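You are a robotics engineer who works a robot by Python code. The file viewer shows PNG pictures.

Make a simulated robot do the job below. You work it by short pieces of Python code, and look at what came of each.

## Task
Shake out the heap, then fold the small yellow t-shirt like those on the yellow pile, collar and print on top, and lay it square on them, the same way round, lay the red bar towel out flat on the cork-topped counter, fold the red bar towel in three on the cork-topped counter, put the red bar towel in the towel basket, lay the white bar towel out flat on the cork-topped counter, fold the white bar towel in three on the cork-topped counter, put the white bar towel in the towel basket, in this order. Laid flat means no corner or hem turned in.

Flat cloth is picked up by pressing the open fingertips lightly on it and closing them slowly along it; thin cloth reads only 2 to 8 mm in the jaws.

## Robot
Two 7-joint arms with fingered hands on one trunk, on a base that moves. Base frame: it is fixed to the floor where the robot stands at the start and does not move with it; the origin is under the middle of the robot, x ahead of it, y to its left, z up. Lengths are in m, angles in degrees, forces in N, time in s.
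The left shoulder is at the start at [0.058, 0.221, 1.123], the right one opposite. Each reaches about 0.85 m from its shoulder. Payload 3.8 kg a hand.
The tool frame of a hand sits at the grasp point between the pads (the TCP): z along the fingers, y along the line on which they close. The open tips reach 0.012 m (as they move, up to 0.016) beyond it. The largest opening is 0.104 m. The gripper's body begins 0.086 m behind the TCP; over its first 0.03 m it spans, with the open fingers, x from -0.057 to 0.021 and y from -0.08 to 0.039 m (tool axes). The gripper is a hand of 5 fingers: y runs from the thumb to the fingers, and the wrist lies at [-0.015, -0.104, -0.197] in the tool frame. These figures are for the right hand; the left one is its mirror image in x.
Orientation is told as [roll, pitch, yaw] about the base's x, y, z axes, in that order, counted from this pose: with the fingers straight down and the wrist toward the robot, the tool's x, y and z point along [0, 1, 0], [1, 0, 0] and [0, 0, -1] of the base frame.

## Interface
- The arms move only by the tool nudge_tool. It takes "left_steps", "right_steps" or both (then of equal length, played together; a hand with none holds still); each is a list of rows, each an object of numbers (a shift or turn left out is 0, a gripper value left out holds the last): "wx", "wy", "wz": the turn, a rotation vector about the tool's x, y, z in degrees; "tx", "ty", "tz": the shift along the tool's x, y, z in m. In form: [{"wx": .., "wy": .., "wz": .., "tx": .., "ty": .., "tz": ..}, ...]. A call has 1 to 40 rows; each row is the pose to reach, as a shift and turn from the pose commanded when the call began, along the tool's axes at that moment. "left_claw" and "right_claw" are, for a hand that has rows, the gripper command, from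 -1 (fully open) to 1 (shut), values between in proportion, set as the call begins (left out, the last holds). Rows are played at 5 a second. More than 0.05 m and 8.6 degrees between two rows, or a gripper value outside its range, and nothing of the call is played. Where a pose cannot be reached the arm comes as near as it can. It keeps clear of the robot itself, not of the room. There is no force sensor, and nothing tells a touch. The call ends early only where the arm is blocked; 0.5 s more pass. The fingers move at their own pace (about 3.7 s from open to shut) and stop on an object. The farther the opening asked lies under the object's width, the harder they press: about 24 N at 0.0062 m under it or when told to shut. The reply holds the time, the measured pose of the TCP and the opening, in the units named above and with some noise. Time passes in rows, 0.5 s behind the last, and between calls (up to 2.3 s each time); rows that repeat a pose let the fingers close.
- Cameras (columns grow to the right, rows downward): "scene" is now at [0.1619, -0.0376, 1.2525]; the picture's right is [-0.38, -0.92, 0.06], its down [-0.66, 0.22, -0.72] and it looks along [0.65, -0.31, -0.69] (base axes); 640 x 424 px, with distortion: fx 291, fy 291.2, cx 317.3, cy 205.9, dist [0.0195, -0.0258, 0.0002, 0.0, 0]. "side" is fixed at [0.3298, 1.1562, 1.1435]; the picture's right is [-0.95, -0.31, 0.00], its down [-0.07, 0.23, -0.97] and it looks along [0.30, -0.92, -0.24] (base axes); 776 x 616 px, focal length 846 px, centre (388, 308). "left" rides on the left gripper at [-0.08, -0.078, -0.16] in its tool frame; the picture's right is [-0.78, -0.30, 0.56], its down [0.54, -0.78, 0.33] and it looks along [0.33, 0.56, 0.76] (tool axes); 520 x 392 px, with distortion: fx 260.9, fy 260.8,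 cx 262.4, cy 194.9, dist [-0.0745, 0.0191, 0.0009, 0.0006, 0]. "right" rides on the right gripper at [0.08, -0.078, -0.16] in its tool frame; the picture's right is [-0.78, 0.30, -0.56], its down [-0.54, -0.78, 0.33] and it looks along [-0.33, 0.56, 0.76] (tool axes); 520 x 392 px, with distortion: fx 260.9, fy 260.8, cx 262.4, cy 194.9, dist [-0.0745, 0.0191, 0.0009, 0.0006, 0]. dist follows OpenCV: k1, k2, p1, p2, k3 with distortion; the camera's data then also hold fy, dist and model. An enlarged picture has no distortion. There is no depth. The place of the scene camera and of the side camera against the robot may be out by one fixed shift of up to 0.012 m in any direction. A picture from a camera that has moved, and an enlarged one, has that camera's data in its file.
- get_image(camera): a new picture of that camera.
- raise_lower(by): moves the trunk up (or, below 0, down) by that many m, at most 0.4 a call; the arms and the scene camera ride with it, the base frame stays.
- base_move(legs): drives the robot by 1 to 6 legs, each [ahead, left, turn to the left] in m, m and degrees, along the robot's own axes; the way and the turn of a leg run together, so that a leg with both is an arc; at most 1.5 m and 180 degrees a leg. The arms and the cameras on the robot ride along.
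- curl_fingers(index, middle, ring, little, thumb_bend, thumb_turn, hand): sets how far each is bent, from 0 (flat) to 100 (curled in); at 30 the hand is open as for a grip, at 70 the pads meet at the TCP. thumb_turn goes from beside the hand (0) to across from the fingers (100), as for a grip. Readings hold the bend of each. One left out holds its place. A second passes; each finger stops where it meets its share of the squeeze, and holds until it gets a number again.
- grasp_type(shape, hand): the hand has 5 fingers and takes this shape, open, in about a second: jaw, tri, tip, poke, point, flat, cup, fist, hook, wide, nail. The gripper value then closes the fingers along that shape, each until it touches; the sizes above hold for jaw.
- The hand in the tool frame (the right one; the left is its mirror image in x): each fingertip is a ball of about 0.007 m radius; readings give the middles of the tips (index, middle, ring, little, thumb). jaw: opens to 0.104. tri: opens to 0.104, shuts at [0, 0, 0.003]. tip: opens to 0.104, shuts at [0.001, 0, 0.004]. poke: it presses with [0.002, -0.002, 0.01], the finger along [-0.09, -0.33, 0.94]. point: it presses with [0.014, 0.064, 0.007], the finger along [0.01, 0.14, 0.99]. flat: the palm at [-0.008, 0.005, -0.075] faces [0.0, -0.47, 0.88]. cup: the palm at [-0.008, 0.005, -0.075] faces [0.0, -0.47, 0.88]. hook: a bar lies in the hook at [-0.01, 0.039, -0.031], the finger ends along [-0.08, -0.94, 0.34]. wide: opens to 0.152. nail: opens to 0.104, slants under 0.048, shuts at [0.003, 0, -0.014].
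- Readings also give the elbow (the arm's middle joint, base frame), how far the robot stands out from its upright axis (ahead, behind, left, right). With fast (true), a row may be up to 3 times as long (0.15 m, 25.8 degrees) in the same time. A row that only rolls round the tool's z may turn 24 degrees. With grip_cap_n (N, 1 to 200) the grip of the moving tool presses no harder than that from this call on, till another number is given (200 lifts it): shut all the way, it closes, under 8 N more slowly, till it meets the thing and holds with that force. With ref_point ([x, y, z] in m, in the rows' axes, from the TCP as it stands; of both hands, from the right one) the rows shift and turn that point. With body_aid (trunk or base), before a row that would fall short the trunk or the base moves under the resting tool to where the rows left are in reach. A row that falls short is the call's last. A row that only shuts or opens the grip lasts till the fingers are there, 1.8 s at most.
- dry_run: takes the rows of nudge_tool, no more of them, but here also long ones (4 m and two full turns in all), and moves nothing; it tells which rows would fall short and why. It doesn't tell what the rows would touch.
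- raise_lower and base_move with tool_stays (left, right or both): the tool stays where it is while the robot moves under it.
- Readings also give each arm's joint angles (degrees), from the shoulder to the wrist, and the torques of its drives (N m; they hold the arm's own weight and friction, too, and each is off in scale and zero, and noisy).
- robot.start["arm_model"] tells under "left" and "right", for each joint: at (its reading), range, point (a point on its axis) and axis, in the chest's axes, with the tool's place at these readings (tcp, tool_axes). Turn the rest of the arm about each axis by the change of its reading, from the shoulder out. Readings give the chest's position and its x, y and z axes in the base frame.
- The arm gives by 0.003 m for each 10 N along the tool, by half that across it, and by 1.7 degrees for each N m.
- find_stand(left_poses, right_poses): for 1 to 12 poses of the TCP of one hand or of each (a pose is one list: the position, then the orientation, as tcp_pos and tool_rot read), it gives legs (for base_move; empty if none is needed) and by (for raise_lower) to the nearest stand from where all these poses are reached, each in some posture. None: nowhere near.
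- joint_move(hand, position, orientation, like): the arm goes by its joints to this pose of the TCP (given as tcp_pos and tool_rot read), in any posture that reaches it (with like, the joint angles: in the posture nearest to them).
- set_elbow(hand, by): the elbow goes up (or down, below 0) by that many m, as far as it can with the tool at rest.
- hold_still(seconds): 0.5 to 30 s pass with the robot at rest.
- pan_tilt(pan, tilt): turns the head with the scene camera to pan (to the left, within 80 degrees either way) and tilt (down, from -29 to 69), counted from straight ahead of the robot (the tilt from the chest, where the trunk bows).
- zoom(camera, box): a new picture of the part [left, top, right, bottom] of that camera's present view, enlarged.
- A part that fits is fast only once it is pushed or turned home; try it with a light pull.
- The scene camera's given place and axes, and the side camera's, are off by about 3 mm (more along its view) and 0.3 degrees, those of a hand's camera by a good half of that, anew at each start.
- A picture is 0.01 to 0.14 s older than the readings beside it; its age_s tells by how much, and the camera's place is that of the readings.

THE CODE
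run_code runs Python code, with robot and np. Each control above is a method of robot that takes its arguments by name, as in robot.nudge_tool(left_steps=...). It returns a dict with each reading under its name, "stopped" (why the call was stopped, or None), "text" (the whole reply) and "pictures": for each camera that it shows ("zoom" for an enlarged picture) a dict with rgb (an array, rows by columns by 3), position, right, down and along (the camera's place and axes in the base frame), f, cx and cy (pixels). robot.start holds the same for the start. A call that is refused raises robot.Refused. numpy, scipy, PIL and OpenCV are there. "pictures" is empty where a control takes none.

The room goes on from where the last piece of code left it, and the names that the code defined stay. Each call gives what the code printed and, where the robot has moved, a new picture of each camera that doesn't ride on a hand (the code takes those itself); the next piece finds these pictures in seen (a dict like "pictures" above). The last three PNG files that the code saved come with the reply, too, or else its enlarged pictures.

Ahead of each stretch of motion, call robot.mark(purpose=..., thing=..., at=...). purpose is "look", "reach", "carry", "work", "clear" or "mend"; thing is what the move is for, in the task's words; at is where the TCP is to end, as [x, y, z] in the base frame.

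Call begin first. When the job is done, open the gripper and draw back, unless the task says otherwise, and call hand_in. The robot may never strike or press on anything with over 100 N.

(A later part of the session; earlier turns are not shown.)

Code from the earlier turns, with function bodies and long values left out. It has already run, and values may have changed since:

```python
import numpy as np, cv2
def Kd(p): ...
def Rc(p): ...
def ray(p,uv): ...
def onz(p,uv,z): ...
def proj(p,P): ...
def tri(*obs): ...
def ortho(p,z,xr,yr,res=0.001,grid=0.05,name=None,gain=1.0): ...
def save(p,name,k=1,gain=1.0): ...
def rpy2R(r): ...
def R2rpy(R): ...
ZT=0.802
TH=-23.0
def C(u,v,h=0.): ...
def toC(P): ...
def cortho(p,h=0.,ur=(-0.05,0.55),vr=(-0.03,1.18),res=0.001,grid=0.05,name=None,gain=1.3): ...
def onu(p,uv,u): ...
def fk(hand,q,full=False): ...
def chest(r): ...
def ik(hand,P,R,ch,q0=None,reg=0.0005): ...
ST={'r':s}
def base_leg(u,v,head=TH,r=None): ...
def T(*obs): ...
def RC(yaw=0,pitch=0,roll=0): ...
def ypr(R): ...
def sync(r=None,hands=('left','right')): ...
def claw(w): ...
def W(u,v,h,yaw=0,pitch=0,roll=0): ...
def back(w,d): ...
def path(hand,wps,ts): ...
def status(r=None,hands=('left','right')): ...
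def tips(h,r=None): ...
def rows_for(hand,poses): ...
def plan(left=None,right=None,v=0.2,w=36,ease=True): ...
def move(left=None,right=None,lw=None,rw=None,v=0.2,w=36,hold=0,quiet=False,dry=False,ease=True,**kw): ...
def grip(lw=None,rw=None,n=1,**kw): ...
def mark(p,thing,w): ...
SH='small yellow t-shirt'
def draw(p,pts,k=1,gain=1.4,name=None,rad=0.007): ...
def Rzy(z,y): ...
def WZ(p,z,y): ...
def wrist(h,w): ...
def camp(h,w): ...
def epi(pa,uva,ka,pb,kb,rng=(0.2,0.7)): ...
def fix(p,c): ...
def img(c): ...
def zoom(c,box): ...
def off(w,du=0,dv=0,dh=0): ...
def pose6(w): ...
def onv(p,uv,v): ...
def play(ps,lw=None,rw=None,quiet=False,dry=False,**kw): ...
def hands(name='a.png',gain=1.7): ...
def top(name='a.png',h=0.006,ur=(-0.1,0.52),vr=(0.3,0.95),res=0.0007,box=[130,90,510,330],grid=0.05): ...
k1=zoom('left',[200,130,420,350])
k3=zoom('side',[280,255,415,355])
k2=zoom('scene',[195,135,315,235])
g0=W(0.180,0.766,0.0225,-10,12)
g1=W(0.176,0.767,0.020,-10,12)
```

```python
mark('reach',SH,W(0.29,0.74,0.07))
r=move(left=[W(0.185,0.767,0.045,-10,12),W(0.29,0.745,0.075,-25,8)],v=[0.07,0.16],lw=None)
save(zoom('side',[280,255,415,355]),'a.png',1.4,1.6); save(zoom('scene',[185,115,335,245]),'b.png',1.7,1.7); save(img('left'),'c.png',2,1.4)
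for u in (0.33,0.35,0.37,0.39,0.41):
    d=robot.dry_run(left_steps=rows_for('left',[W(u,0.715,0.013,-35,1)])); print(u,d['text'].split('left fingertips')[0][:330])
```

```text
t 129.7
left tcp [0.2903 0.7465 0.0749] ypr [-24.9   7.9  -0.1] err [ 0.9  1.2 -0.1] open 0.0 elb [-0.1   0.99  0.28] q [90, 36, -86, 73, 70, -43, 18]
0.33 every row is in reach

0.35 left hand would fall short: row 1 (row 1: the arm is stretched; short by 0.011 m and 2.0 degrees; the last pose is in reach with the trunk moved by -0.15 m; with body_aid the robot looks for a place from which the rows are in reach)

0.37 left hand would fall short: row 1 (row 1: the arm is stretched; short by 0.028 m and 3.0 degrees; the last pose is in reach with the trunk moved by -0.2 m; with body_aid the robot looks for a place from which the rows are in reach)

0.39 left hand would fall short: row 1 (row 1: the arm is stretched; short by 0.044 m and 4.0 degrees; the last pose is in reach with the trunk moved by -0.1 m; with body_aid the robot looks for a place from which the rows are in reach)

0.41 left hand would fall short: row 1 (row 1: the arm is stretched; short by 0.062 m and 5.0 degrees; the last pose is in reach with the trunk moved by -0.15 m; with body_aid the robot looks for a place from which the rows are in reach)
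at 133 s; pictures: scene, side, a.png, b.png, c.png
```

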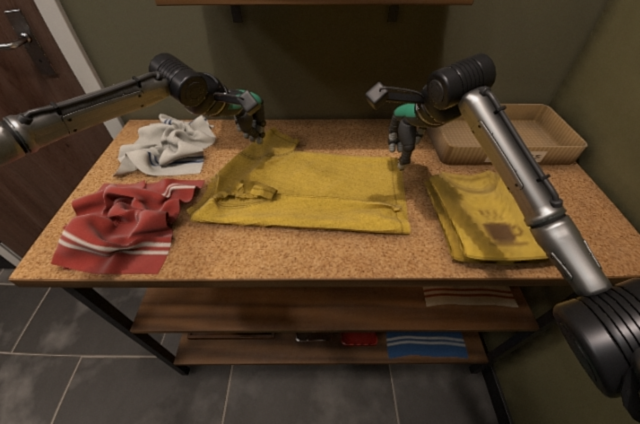

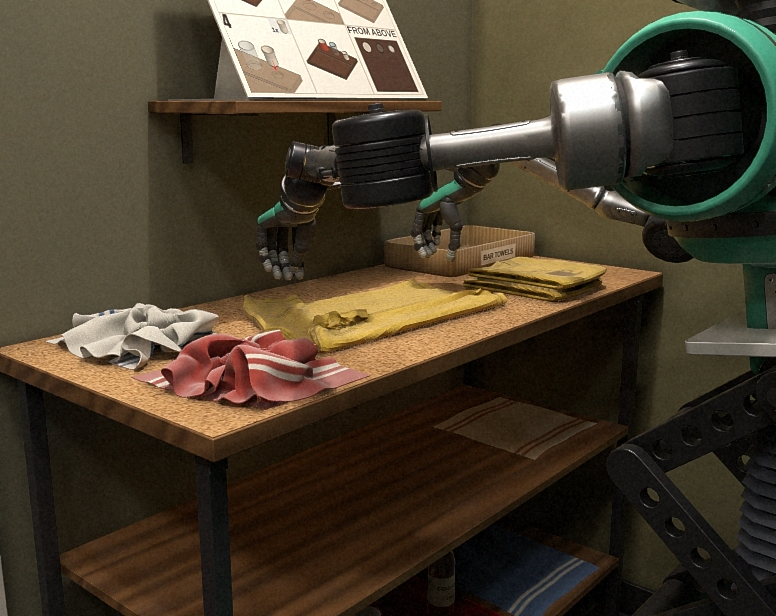

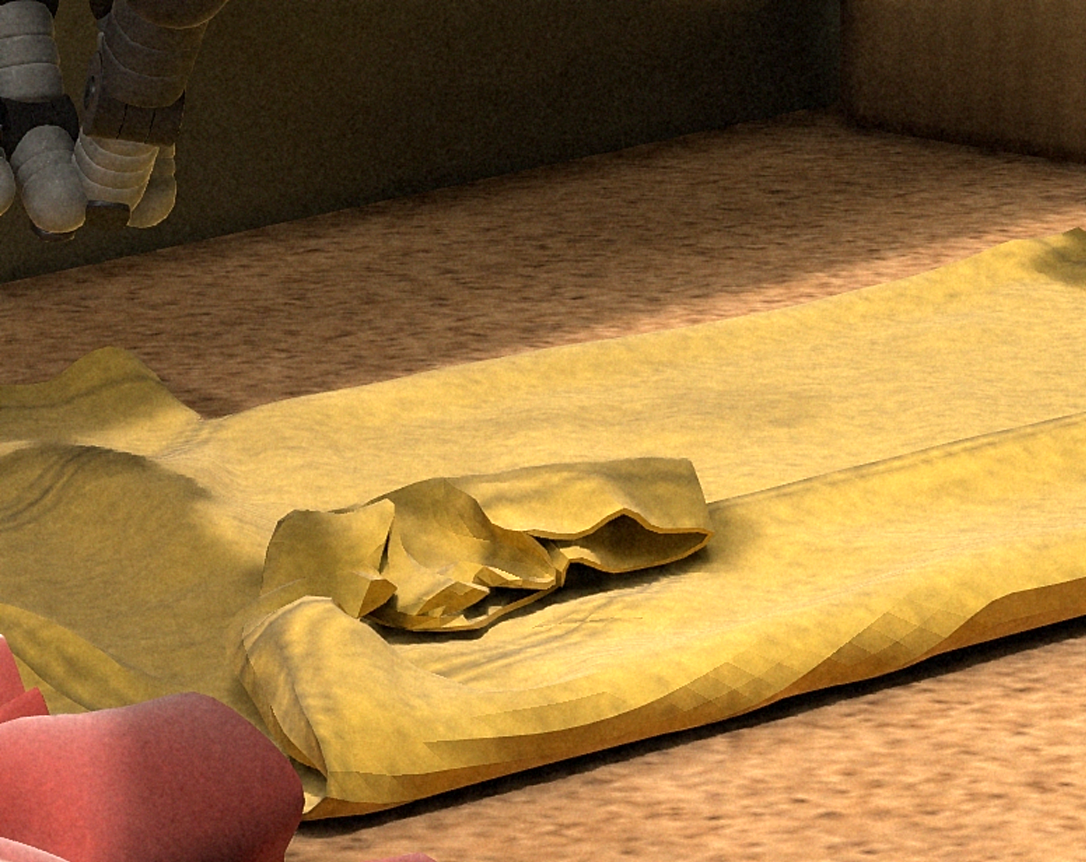

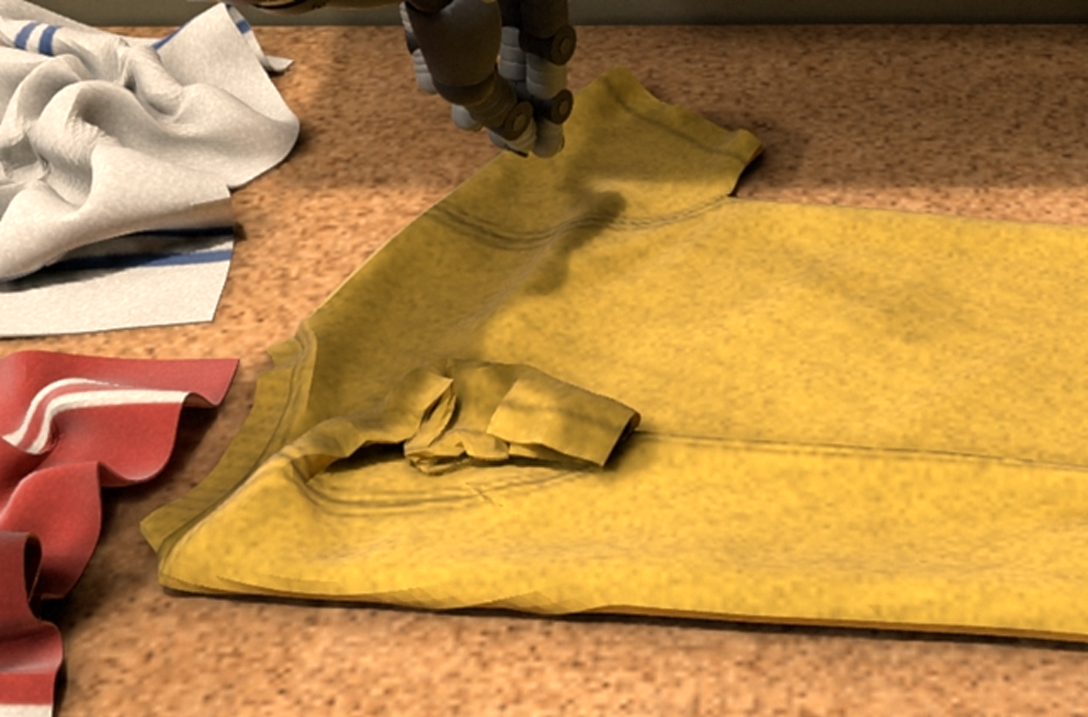

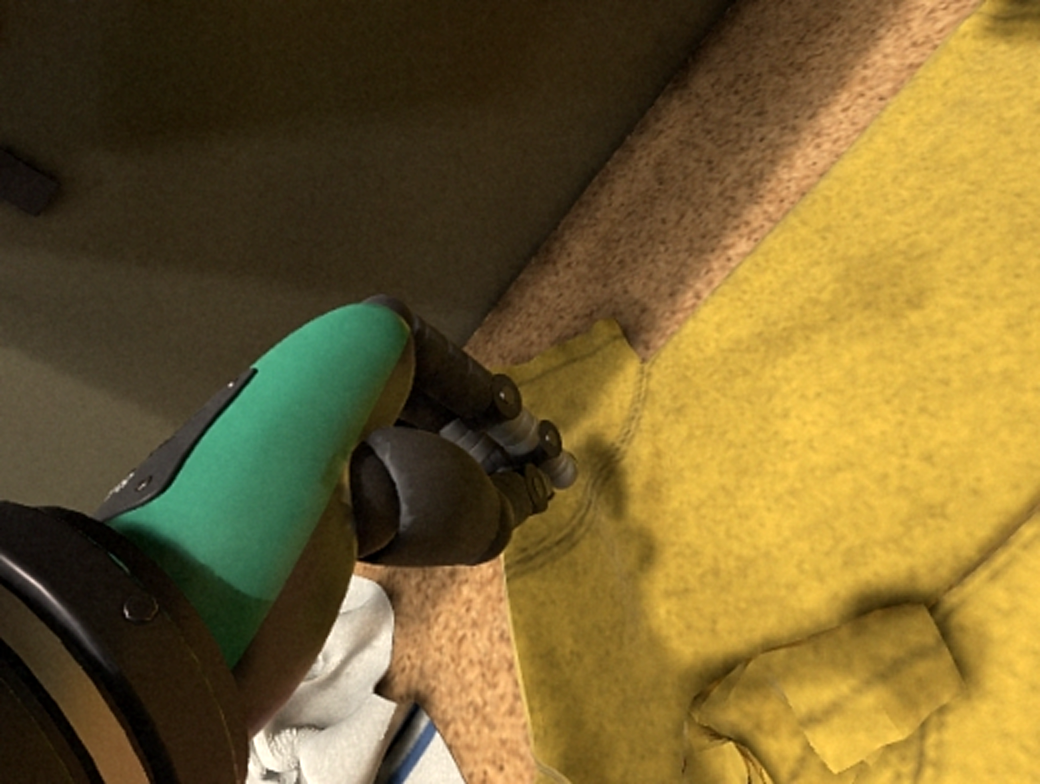

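```python
def base(u,v,head=TH,**kw):
    leg=base_leg(u,v,head); r=robot.base_move(legs=[leg],**kw); ST['r']=r
    print('leg',leg,'stopped',r['stopped'],'base',toC(np.r_[r['robot x, y, heading'][:2],0])[:2],r['robot x, y, heading'][2]); sync(r); status(r); return r
mark('reach',SH,W(0.37,0.745,0.075))
r=base(-0.33,0.62)
top('a.png'); 
a=cortho(img('left'),0.005,ur=(0.28,0.50),vr=(0.62,0.84),res=0.0004,grid=0.02,gain=1.8)
b=cortho(img('right'),0.005,ur=(0.18,0.40),vr=(0.38,0.60),res=0.0004,grid=0.02,gain=1.5)
save(np.hstack([a,b]),'b.png')
```

```text
leg [0.08, -0.0009, 0.4] stopped None base [-0.3287  0.6235] -23.0
left tcp [0.3691 0.7505 0.0751] ypr [-24.4   7.9  -0.1] err [0. 0. 0.] open 0.0 elb [-0.02  0.99  0.28] q [90, 36, -86, 73, 70, -43, 18]
right tcp [0.3206 0.4631 0.0753] ypr [3.5 0.1 0.1] err [0. 0. 0.] open 0.0412 elb [-0.06  0.31  0.14] q [55, 21, -29, 86, 24, -83, 22]
at 135 s; pictures: scene, side, a.png, b.png
```

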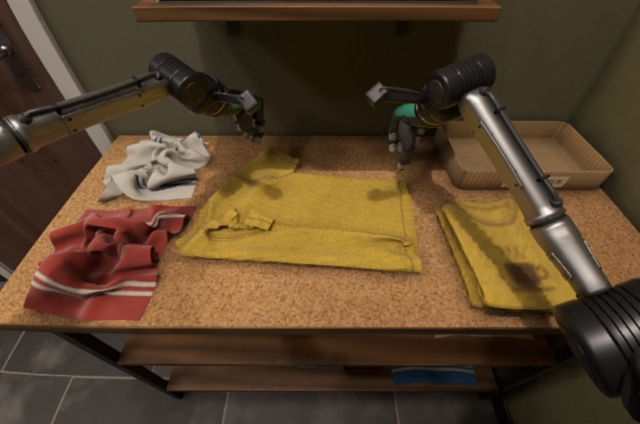

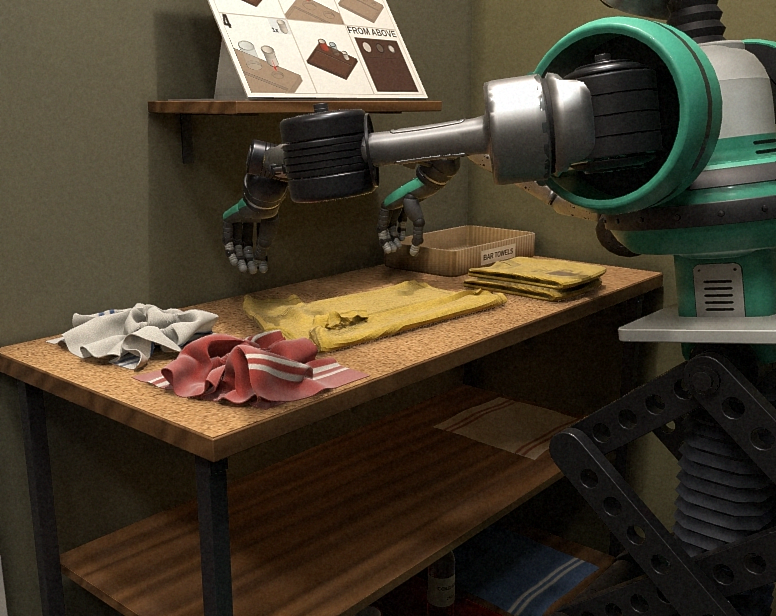

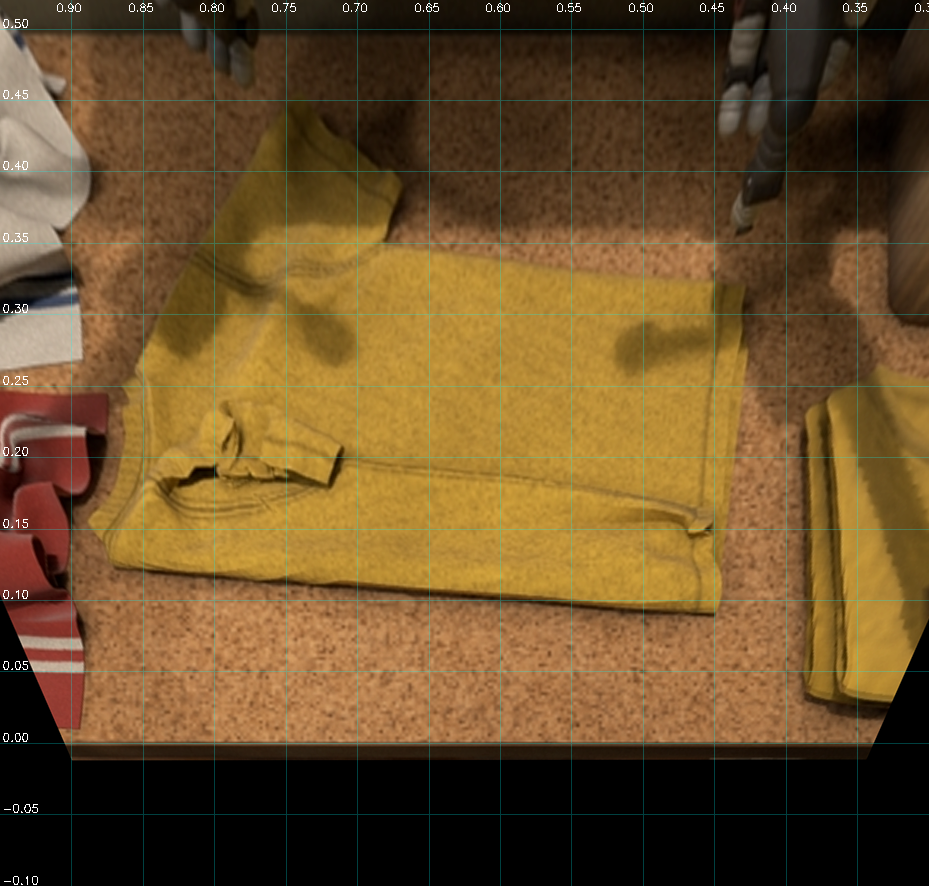

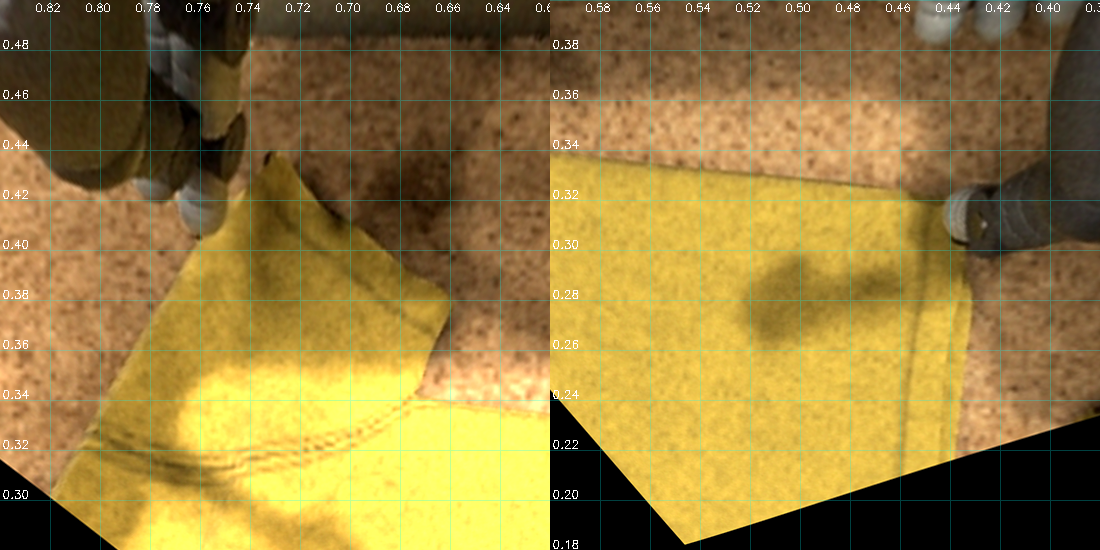

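```python
gl=W(0.405,0.714,0.0125,-36,1); gr=W(0.309,0.456,0.0125,3,0)
d=move(left=[off(gl,dh=0.028),gl],right=[off(gr,dh=0.028),gr],dry=True)
if 'every row' in d['text']:
    mark('reach',SH,gl)
    r=move(left=[off(gl,dh=0.028),gl],right=[off(gr,dh=0.028),gr],v=[0.06,0.04],lw=0.038,rw=0.038,hold=1)
    print(tips('left'),tips('right')); hands('a.png',1.8)
```

```text
dry 4 rows: every row is in reach
left 
t 138.0
left tcp [0.4047 0.7142 0.0146] ypr [-36.1   1.2   0. ] err [-0.2  0.3  2.1] open 0.037 elb [0.01 0.87 0.26] q [86, 11, -78, 32, 89, -47, -22]
right tcp [0.3091 0.456  0.0142] ypr [3.  0.1 0.2] err [ 0.1 -0.   1.7] open 0.0375 elb [-0.08  0.31  0.12] q [48, 22, -29, 87, 22, -76, 23]
[[0.4223 0.6939 0.0113]
 [0.4318 0.7072 0.0105]
 [0.443  0.7209 0.0149]
 [0.4514 0.7321 0.0286]
 [0.3841 0.7303 0.0113]] [[0.3345 0.4629 0.0099]
 [0.3358 0.4463 0.0104]
 [0.3378 0.4293 0.0143]
 [0.3396 0.4145 0.0262]
 [0.2824 0.4545 0.0109]]
at 138 s; pictures: scene, side, a.png
```

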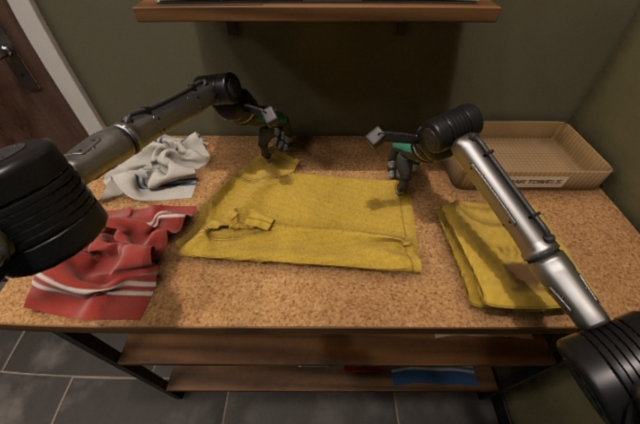

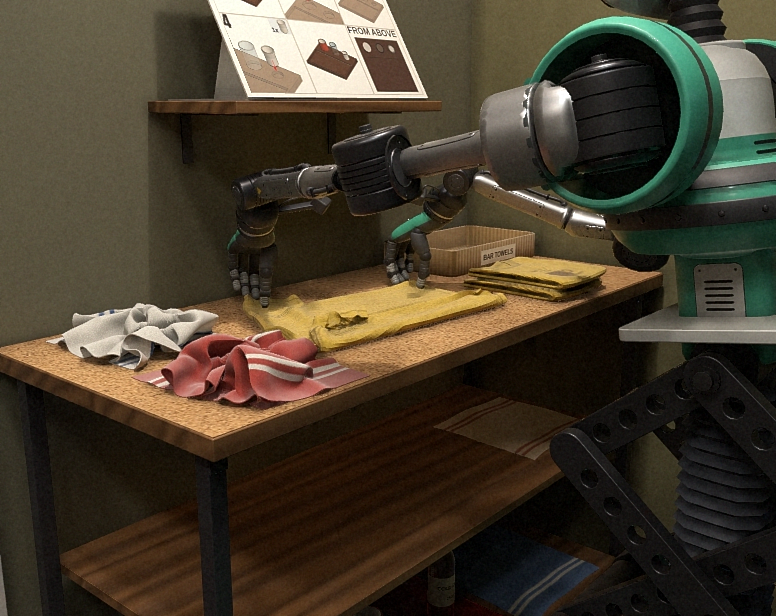

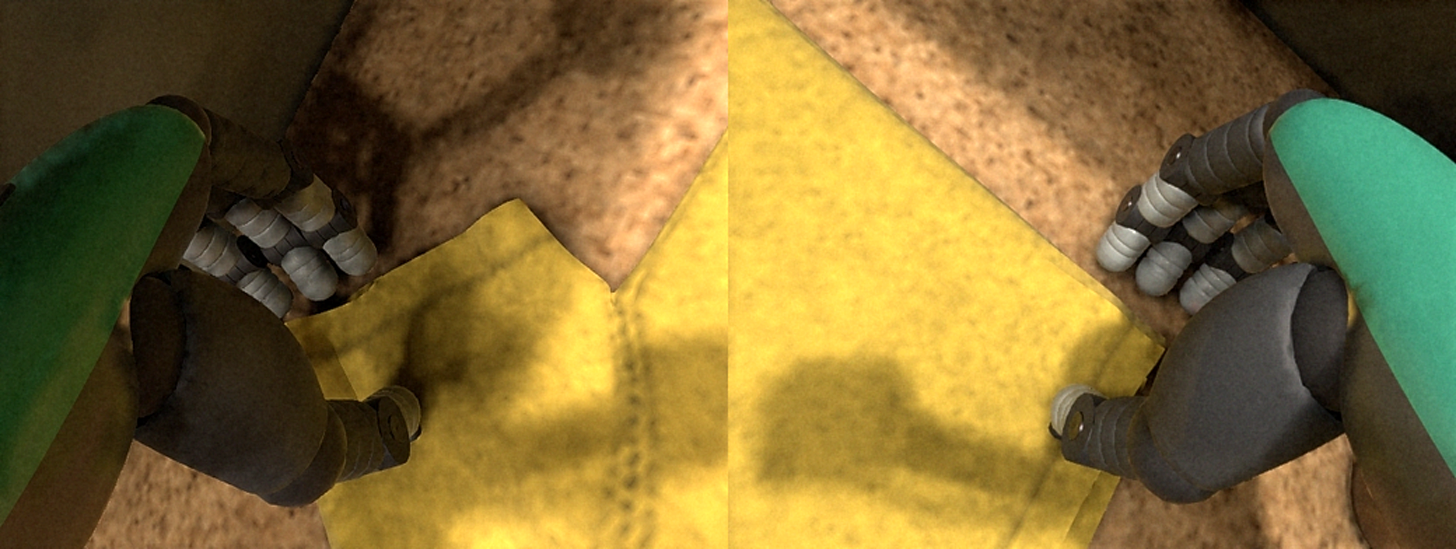

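```python
r=play({'left':[gl]*7,'right':[gr]*7},lw=0,rw=0)
print(tips('left'),tips('right')); hands('a.png',1.8); top('b.png'); save(zoom('side',[220,240,560,390]),'c.png',1.6,1.5)
```

```text
t 140.3
left tcp [0.4045 0.7138 0.0146] ypr [-36.1   1.2   0. ] err [-0.6  0.   2.1] open 0.0 elb [0.01 0.87 0.26] q [86, 11, -78, 32, 89, -47, -22]
right tcp [0.3088 0.4569 0.0149] ypr [3.  0.2 0.2] err [0.2 0.9 2.4] open 0.0 elb [-0.08  0.31  0.12] q [48, 22, -29, 87, 22, -76, 23]
[[0.4039 0.7075 0.0106]
 [0.4139 0.7226 0.0108]
 [0.4212 0.7367 0.0144]
 [0.4305 0.7469 0.0263]
 [0.4003 0.7208 0.0104]] [[0.3127 0.4631 0.0098]
 [0.3145 0.446  0.01  ]
 [0.3105 0.4294 0.0142]
 [0.3131 0.414  0.0266]
 [0.3004 0.4566 0.0113]]
at 140 s; pictures: scene, side, a.png, b.png, c.png
```

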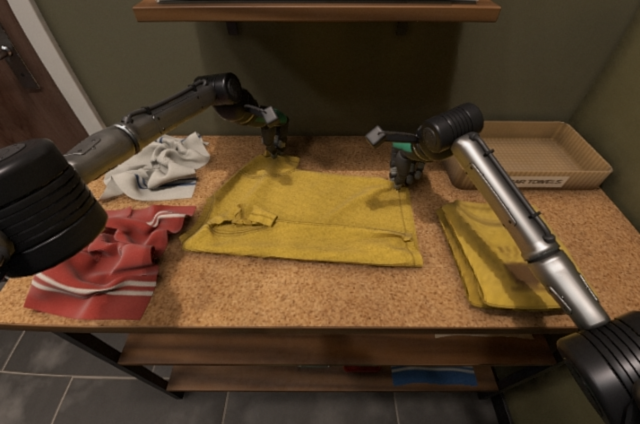

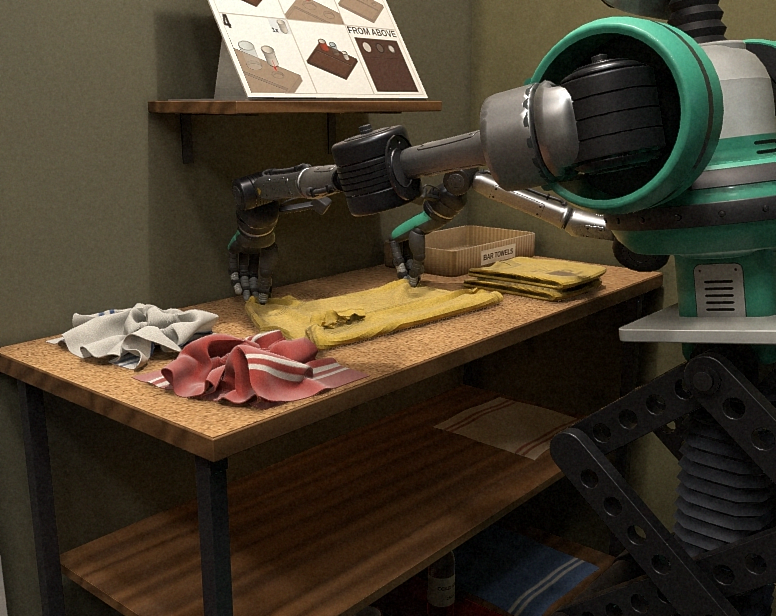

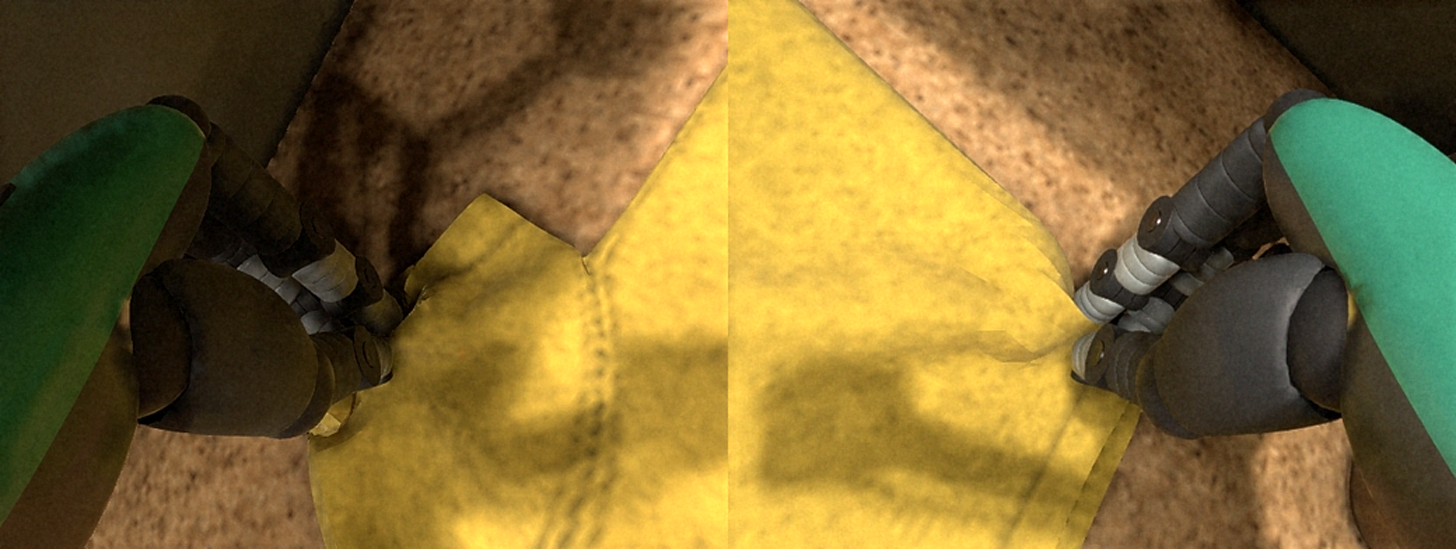

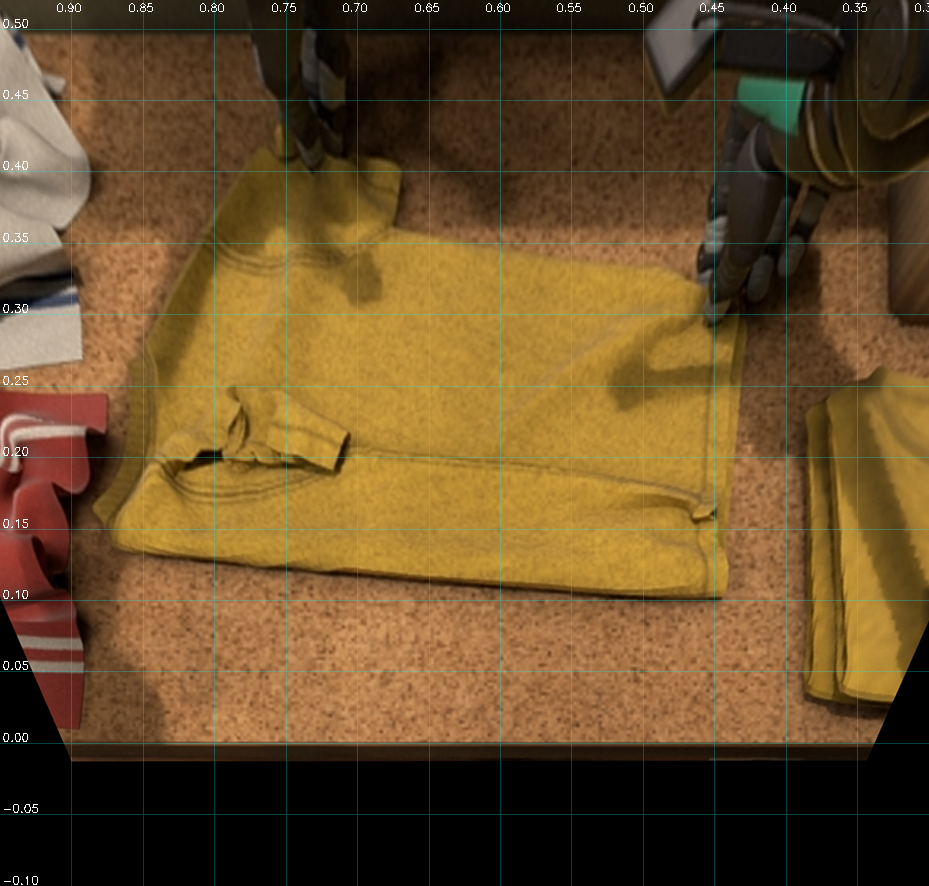

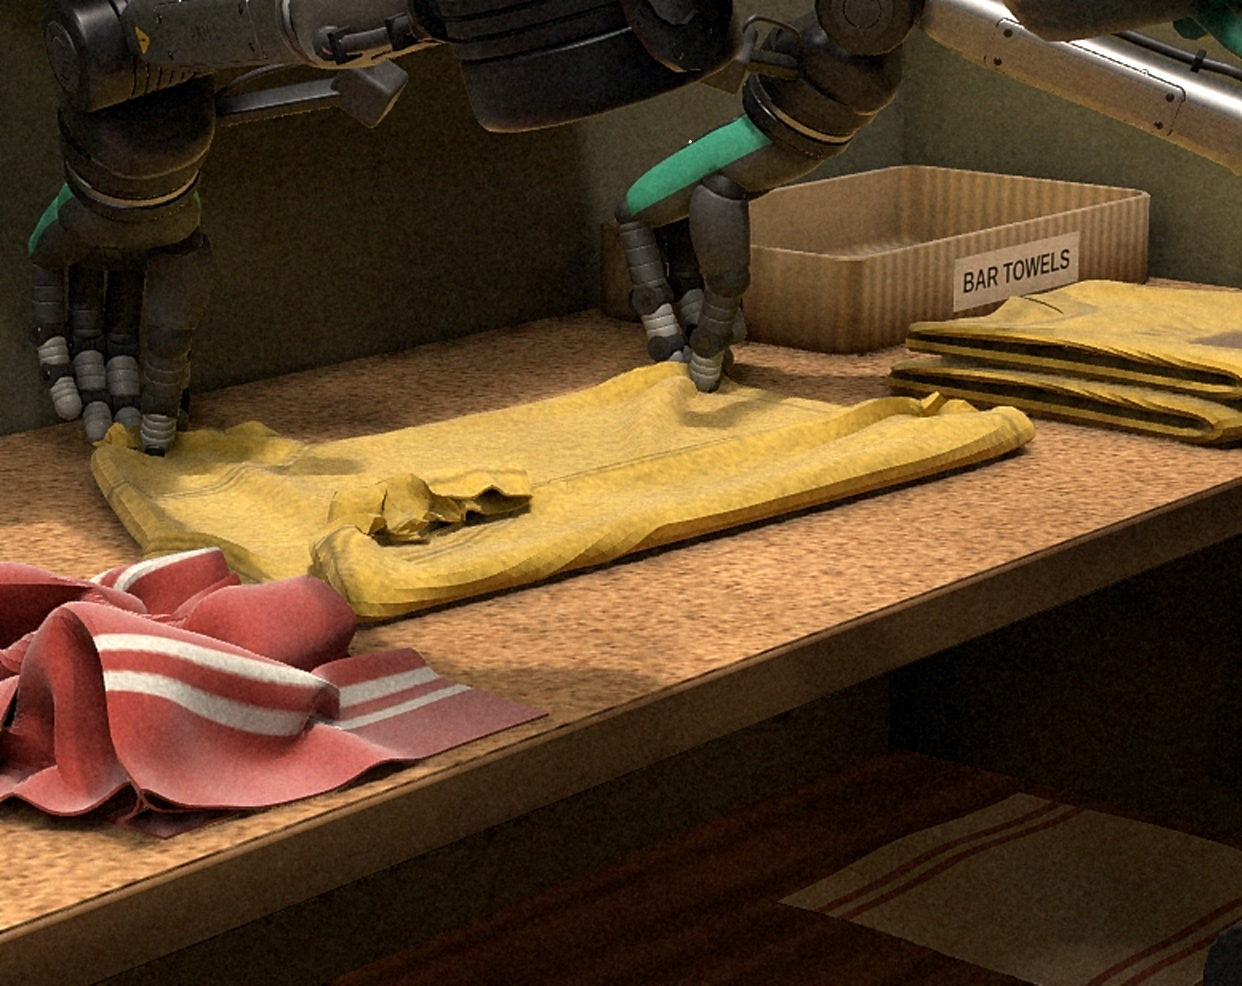

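```python
Lw=[W(0.375,0.716,0.062,-28,10),W(0.30,0.722,0.108,-8,18),W(0.225,0.729,0.092,10,22),W(0.178,0.733,0.05,22,24)]
Rw=[W(0.298,0.457,0.036,3,6),W(0.277,0.459,0.05,3,12),W(0.253,0.461,0.044,3,19),W(0.238,0.462,0.03,3,23)]
d=move(left=Lw,right=Rw,v=0.1,dry=True)
print([wrist('left',w_) for w_ in Lw])
if 'every row' in d['text']:
    mark('work',SH,Lw[-1])
    r=move(left=Lw,right=Rw,v=0.1)
    top('a.png',h=0.012); hands('b.png',1.4); save(zoom('side',[220,240,560,390]),'c.png',1.6,1.5)
```

```text
dry 16 rows: every row is in reach
left 
[array([0.2614, 0.7934, 0.2379]), array([0.1439, 0.7591, 0.2632]), array([0.0548, 0.7142, 0.2357]), array([0.01  , 0.6813, 0.1877])]
t 144.7
left tcp [0.1779 0.7333 0.0504] ypr [22.  23.9  0.1] err [0.  0.3 0.4] open 0.0 elb [-0.05  1.    0.22] q [77, 38, -92, 122, 7, -103, 102]
right tcp [0.2386 0.4625 0.0297] ypr [ 2.9 22.9  0. ] err [ 0.7  0.2 -0.3] open 0.0 elb [-0.19  0.26  0.08] q [22, 32, -26, 118, 2, -61, 38]
at 147 s; pictures: scene, side, a.png, b.png, c.png
```

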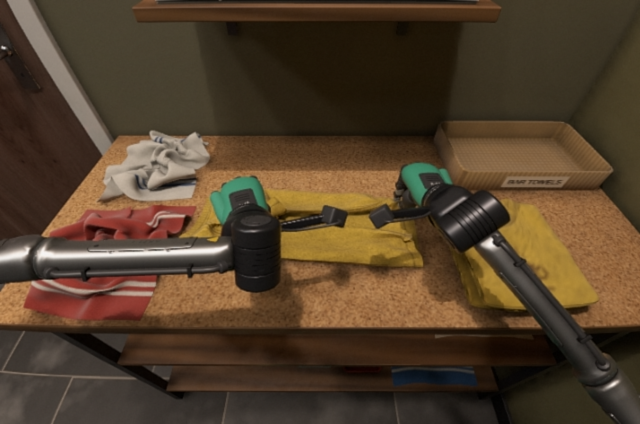

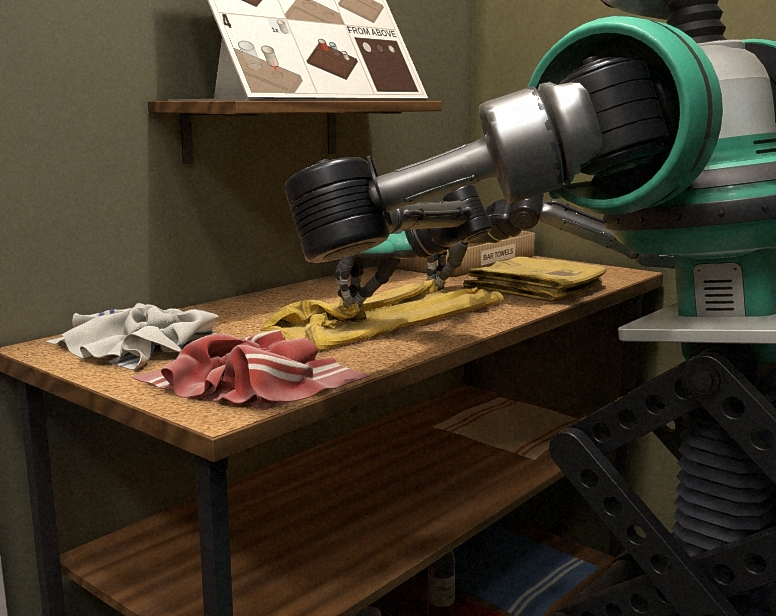

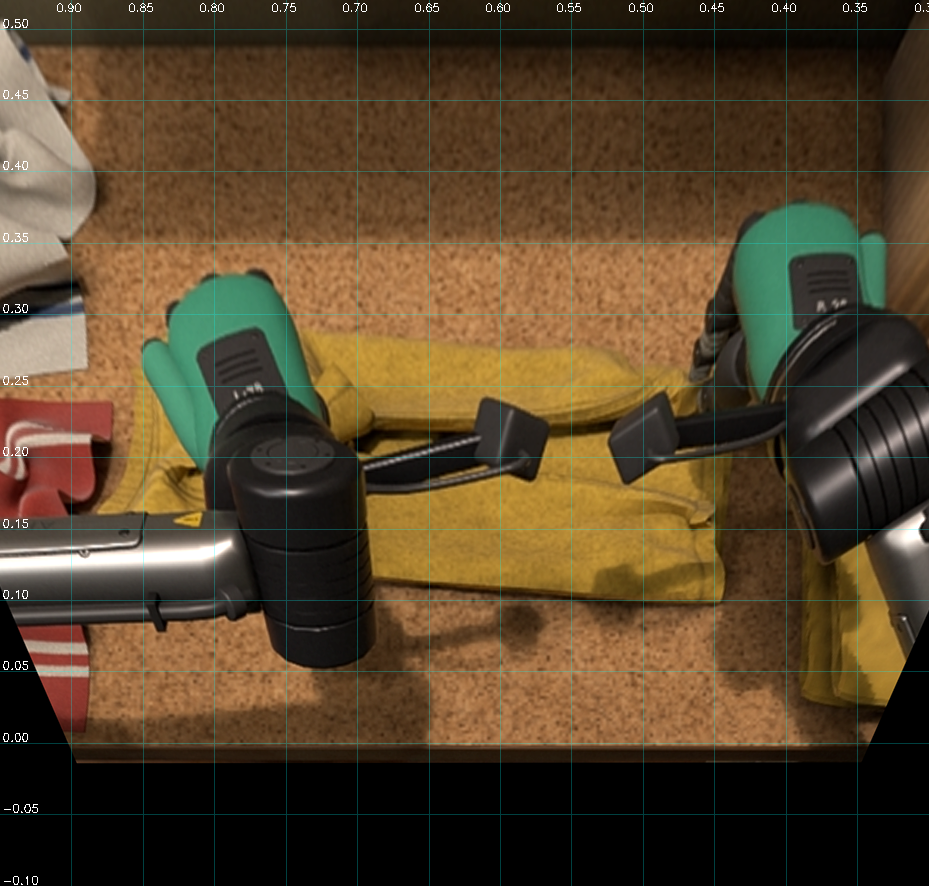

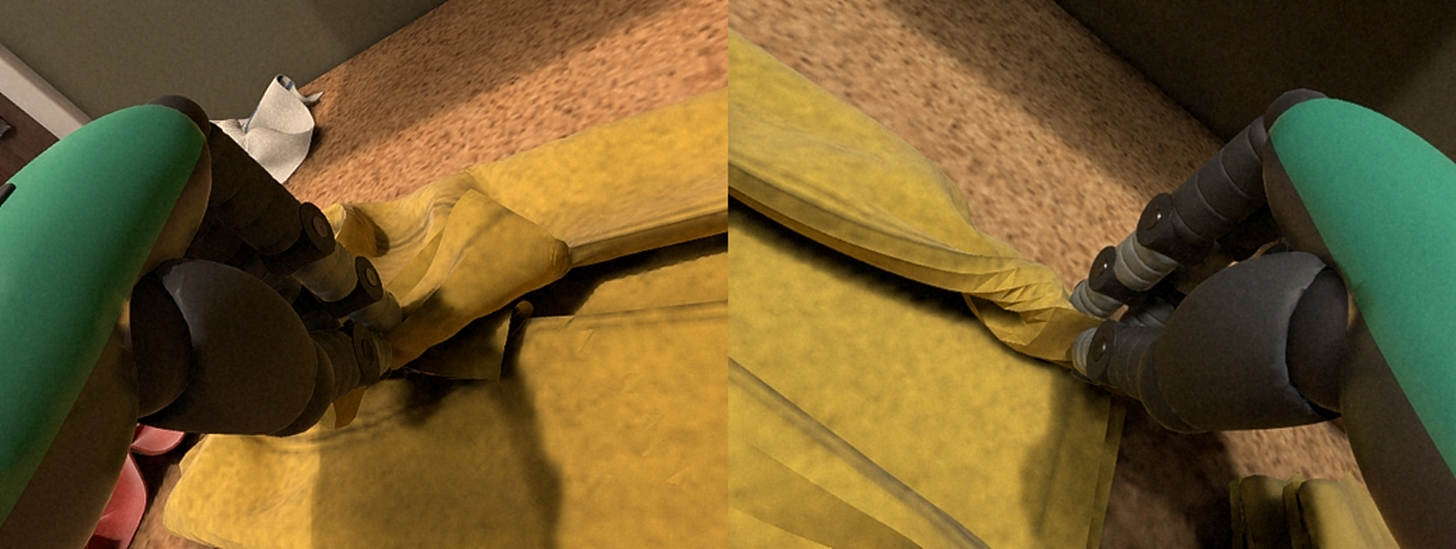

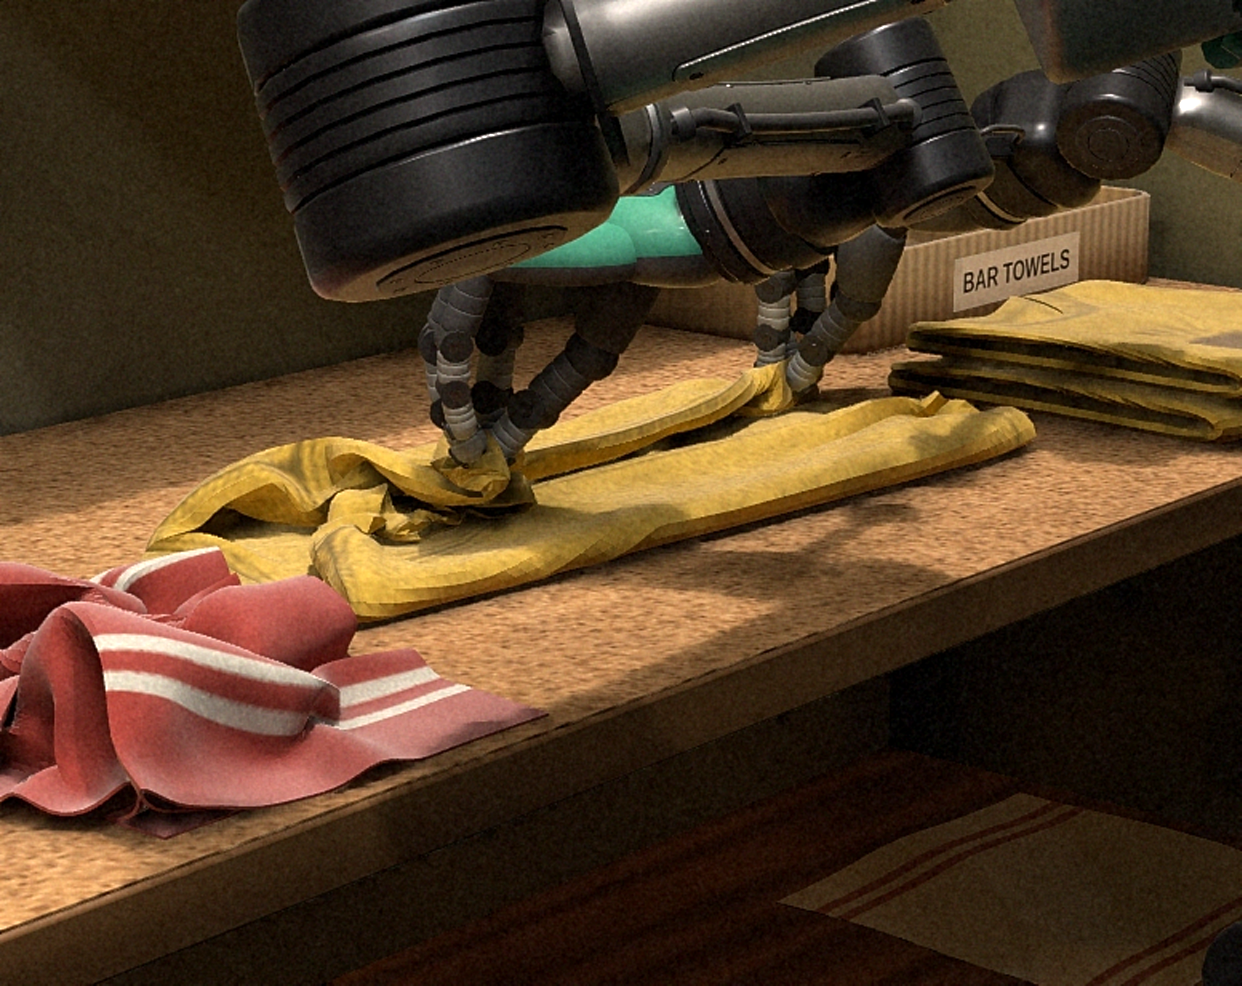

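```python
l1=W(0.175,0.733,0.04,22,24); r1=W(0.234,0.462,0.024,3,24)
mark('clear',SH,l1)
move(left=[l1],right=[r1],v=0.05,quiet=True)
move(left=[off(l1,du=-0.008,dv=-0.003,dh=0.004)],right=[off(r1,du=-0.008,dh=0.005)],lw=0.032,rw=0.032,v=0.01,hold=1,quiet=True)
l2=W(0.155,0.735,0.075,18,20); r2=W(0.213,0.462,0.06,3,20)
l3=W(0.21,0.86,0.13,-35,10); r3=W(0.17,0.47,0.12,25,15)
d=move(left=[l2,l3],right=[r2,r3],dry=True)
r=move(left=[l2,l3],right=[r2,r3],v=[0.1,0.2],lw=0.045,rw=0.045)
top('a.png',h=0.012,box=[110,100,510,350]); save(np.hstack([img('left')['rgb'],img('right')['rgb']]),'b.png',1.4,1.4); save(zoom('side',[220,240,560,390]),'c.png',1.6,1.5)
```

```text
dry 10 rows: every row is in reach
left 
t 152.5
left tcp [0.2103 0.8604 0.1302] ypr [-35.2  10.    0.2] err [0.5 0.2 0.2] open 0.0444 elb [-0.18  1.12  0.31] q [87, 76, -78, 112, 85, -44, 2]
right tcp [0.1707 0.4707 0.12  ] ypr [24.8 15.2  0.2] err [0.9 0.4 0. ] open 0.0453 elb [-0.18  0.21  0.12] q [26, 42, -15, 131, 40, -73, 17]
at 152 s; pictures: scene, side, a.png, b.png, c.png
```

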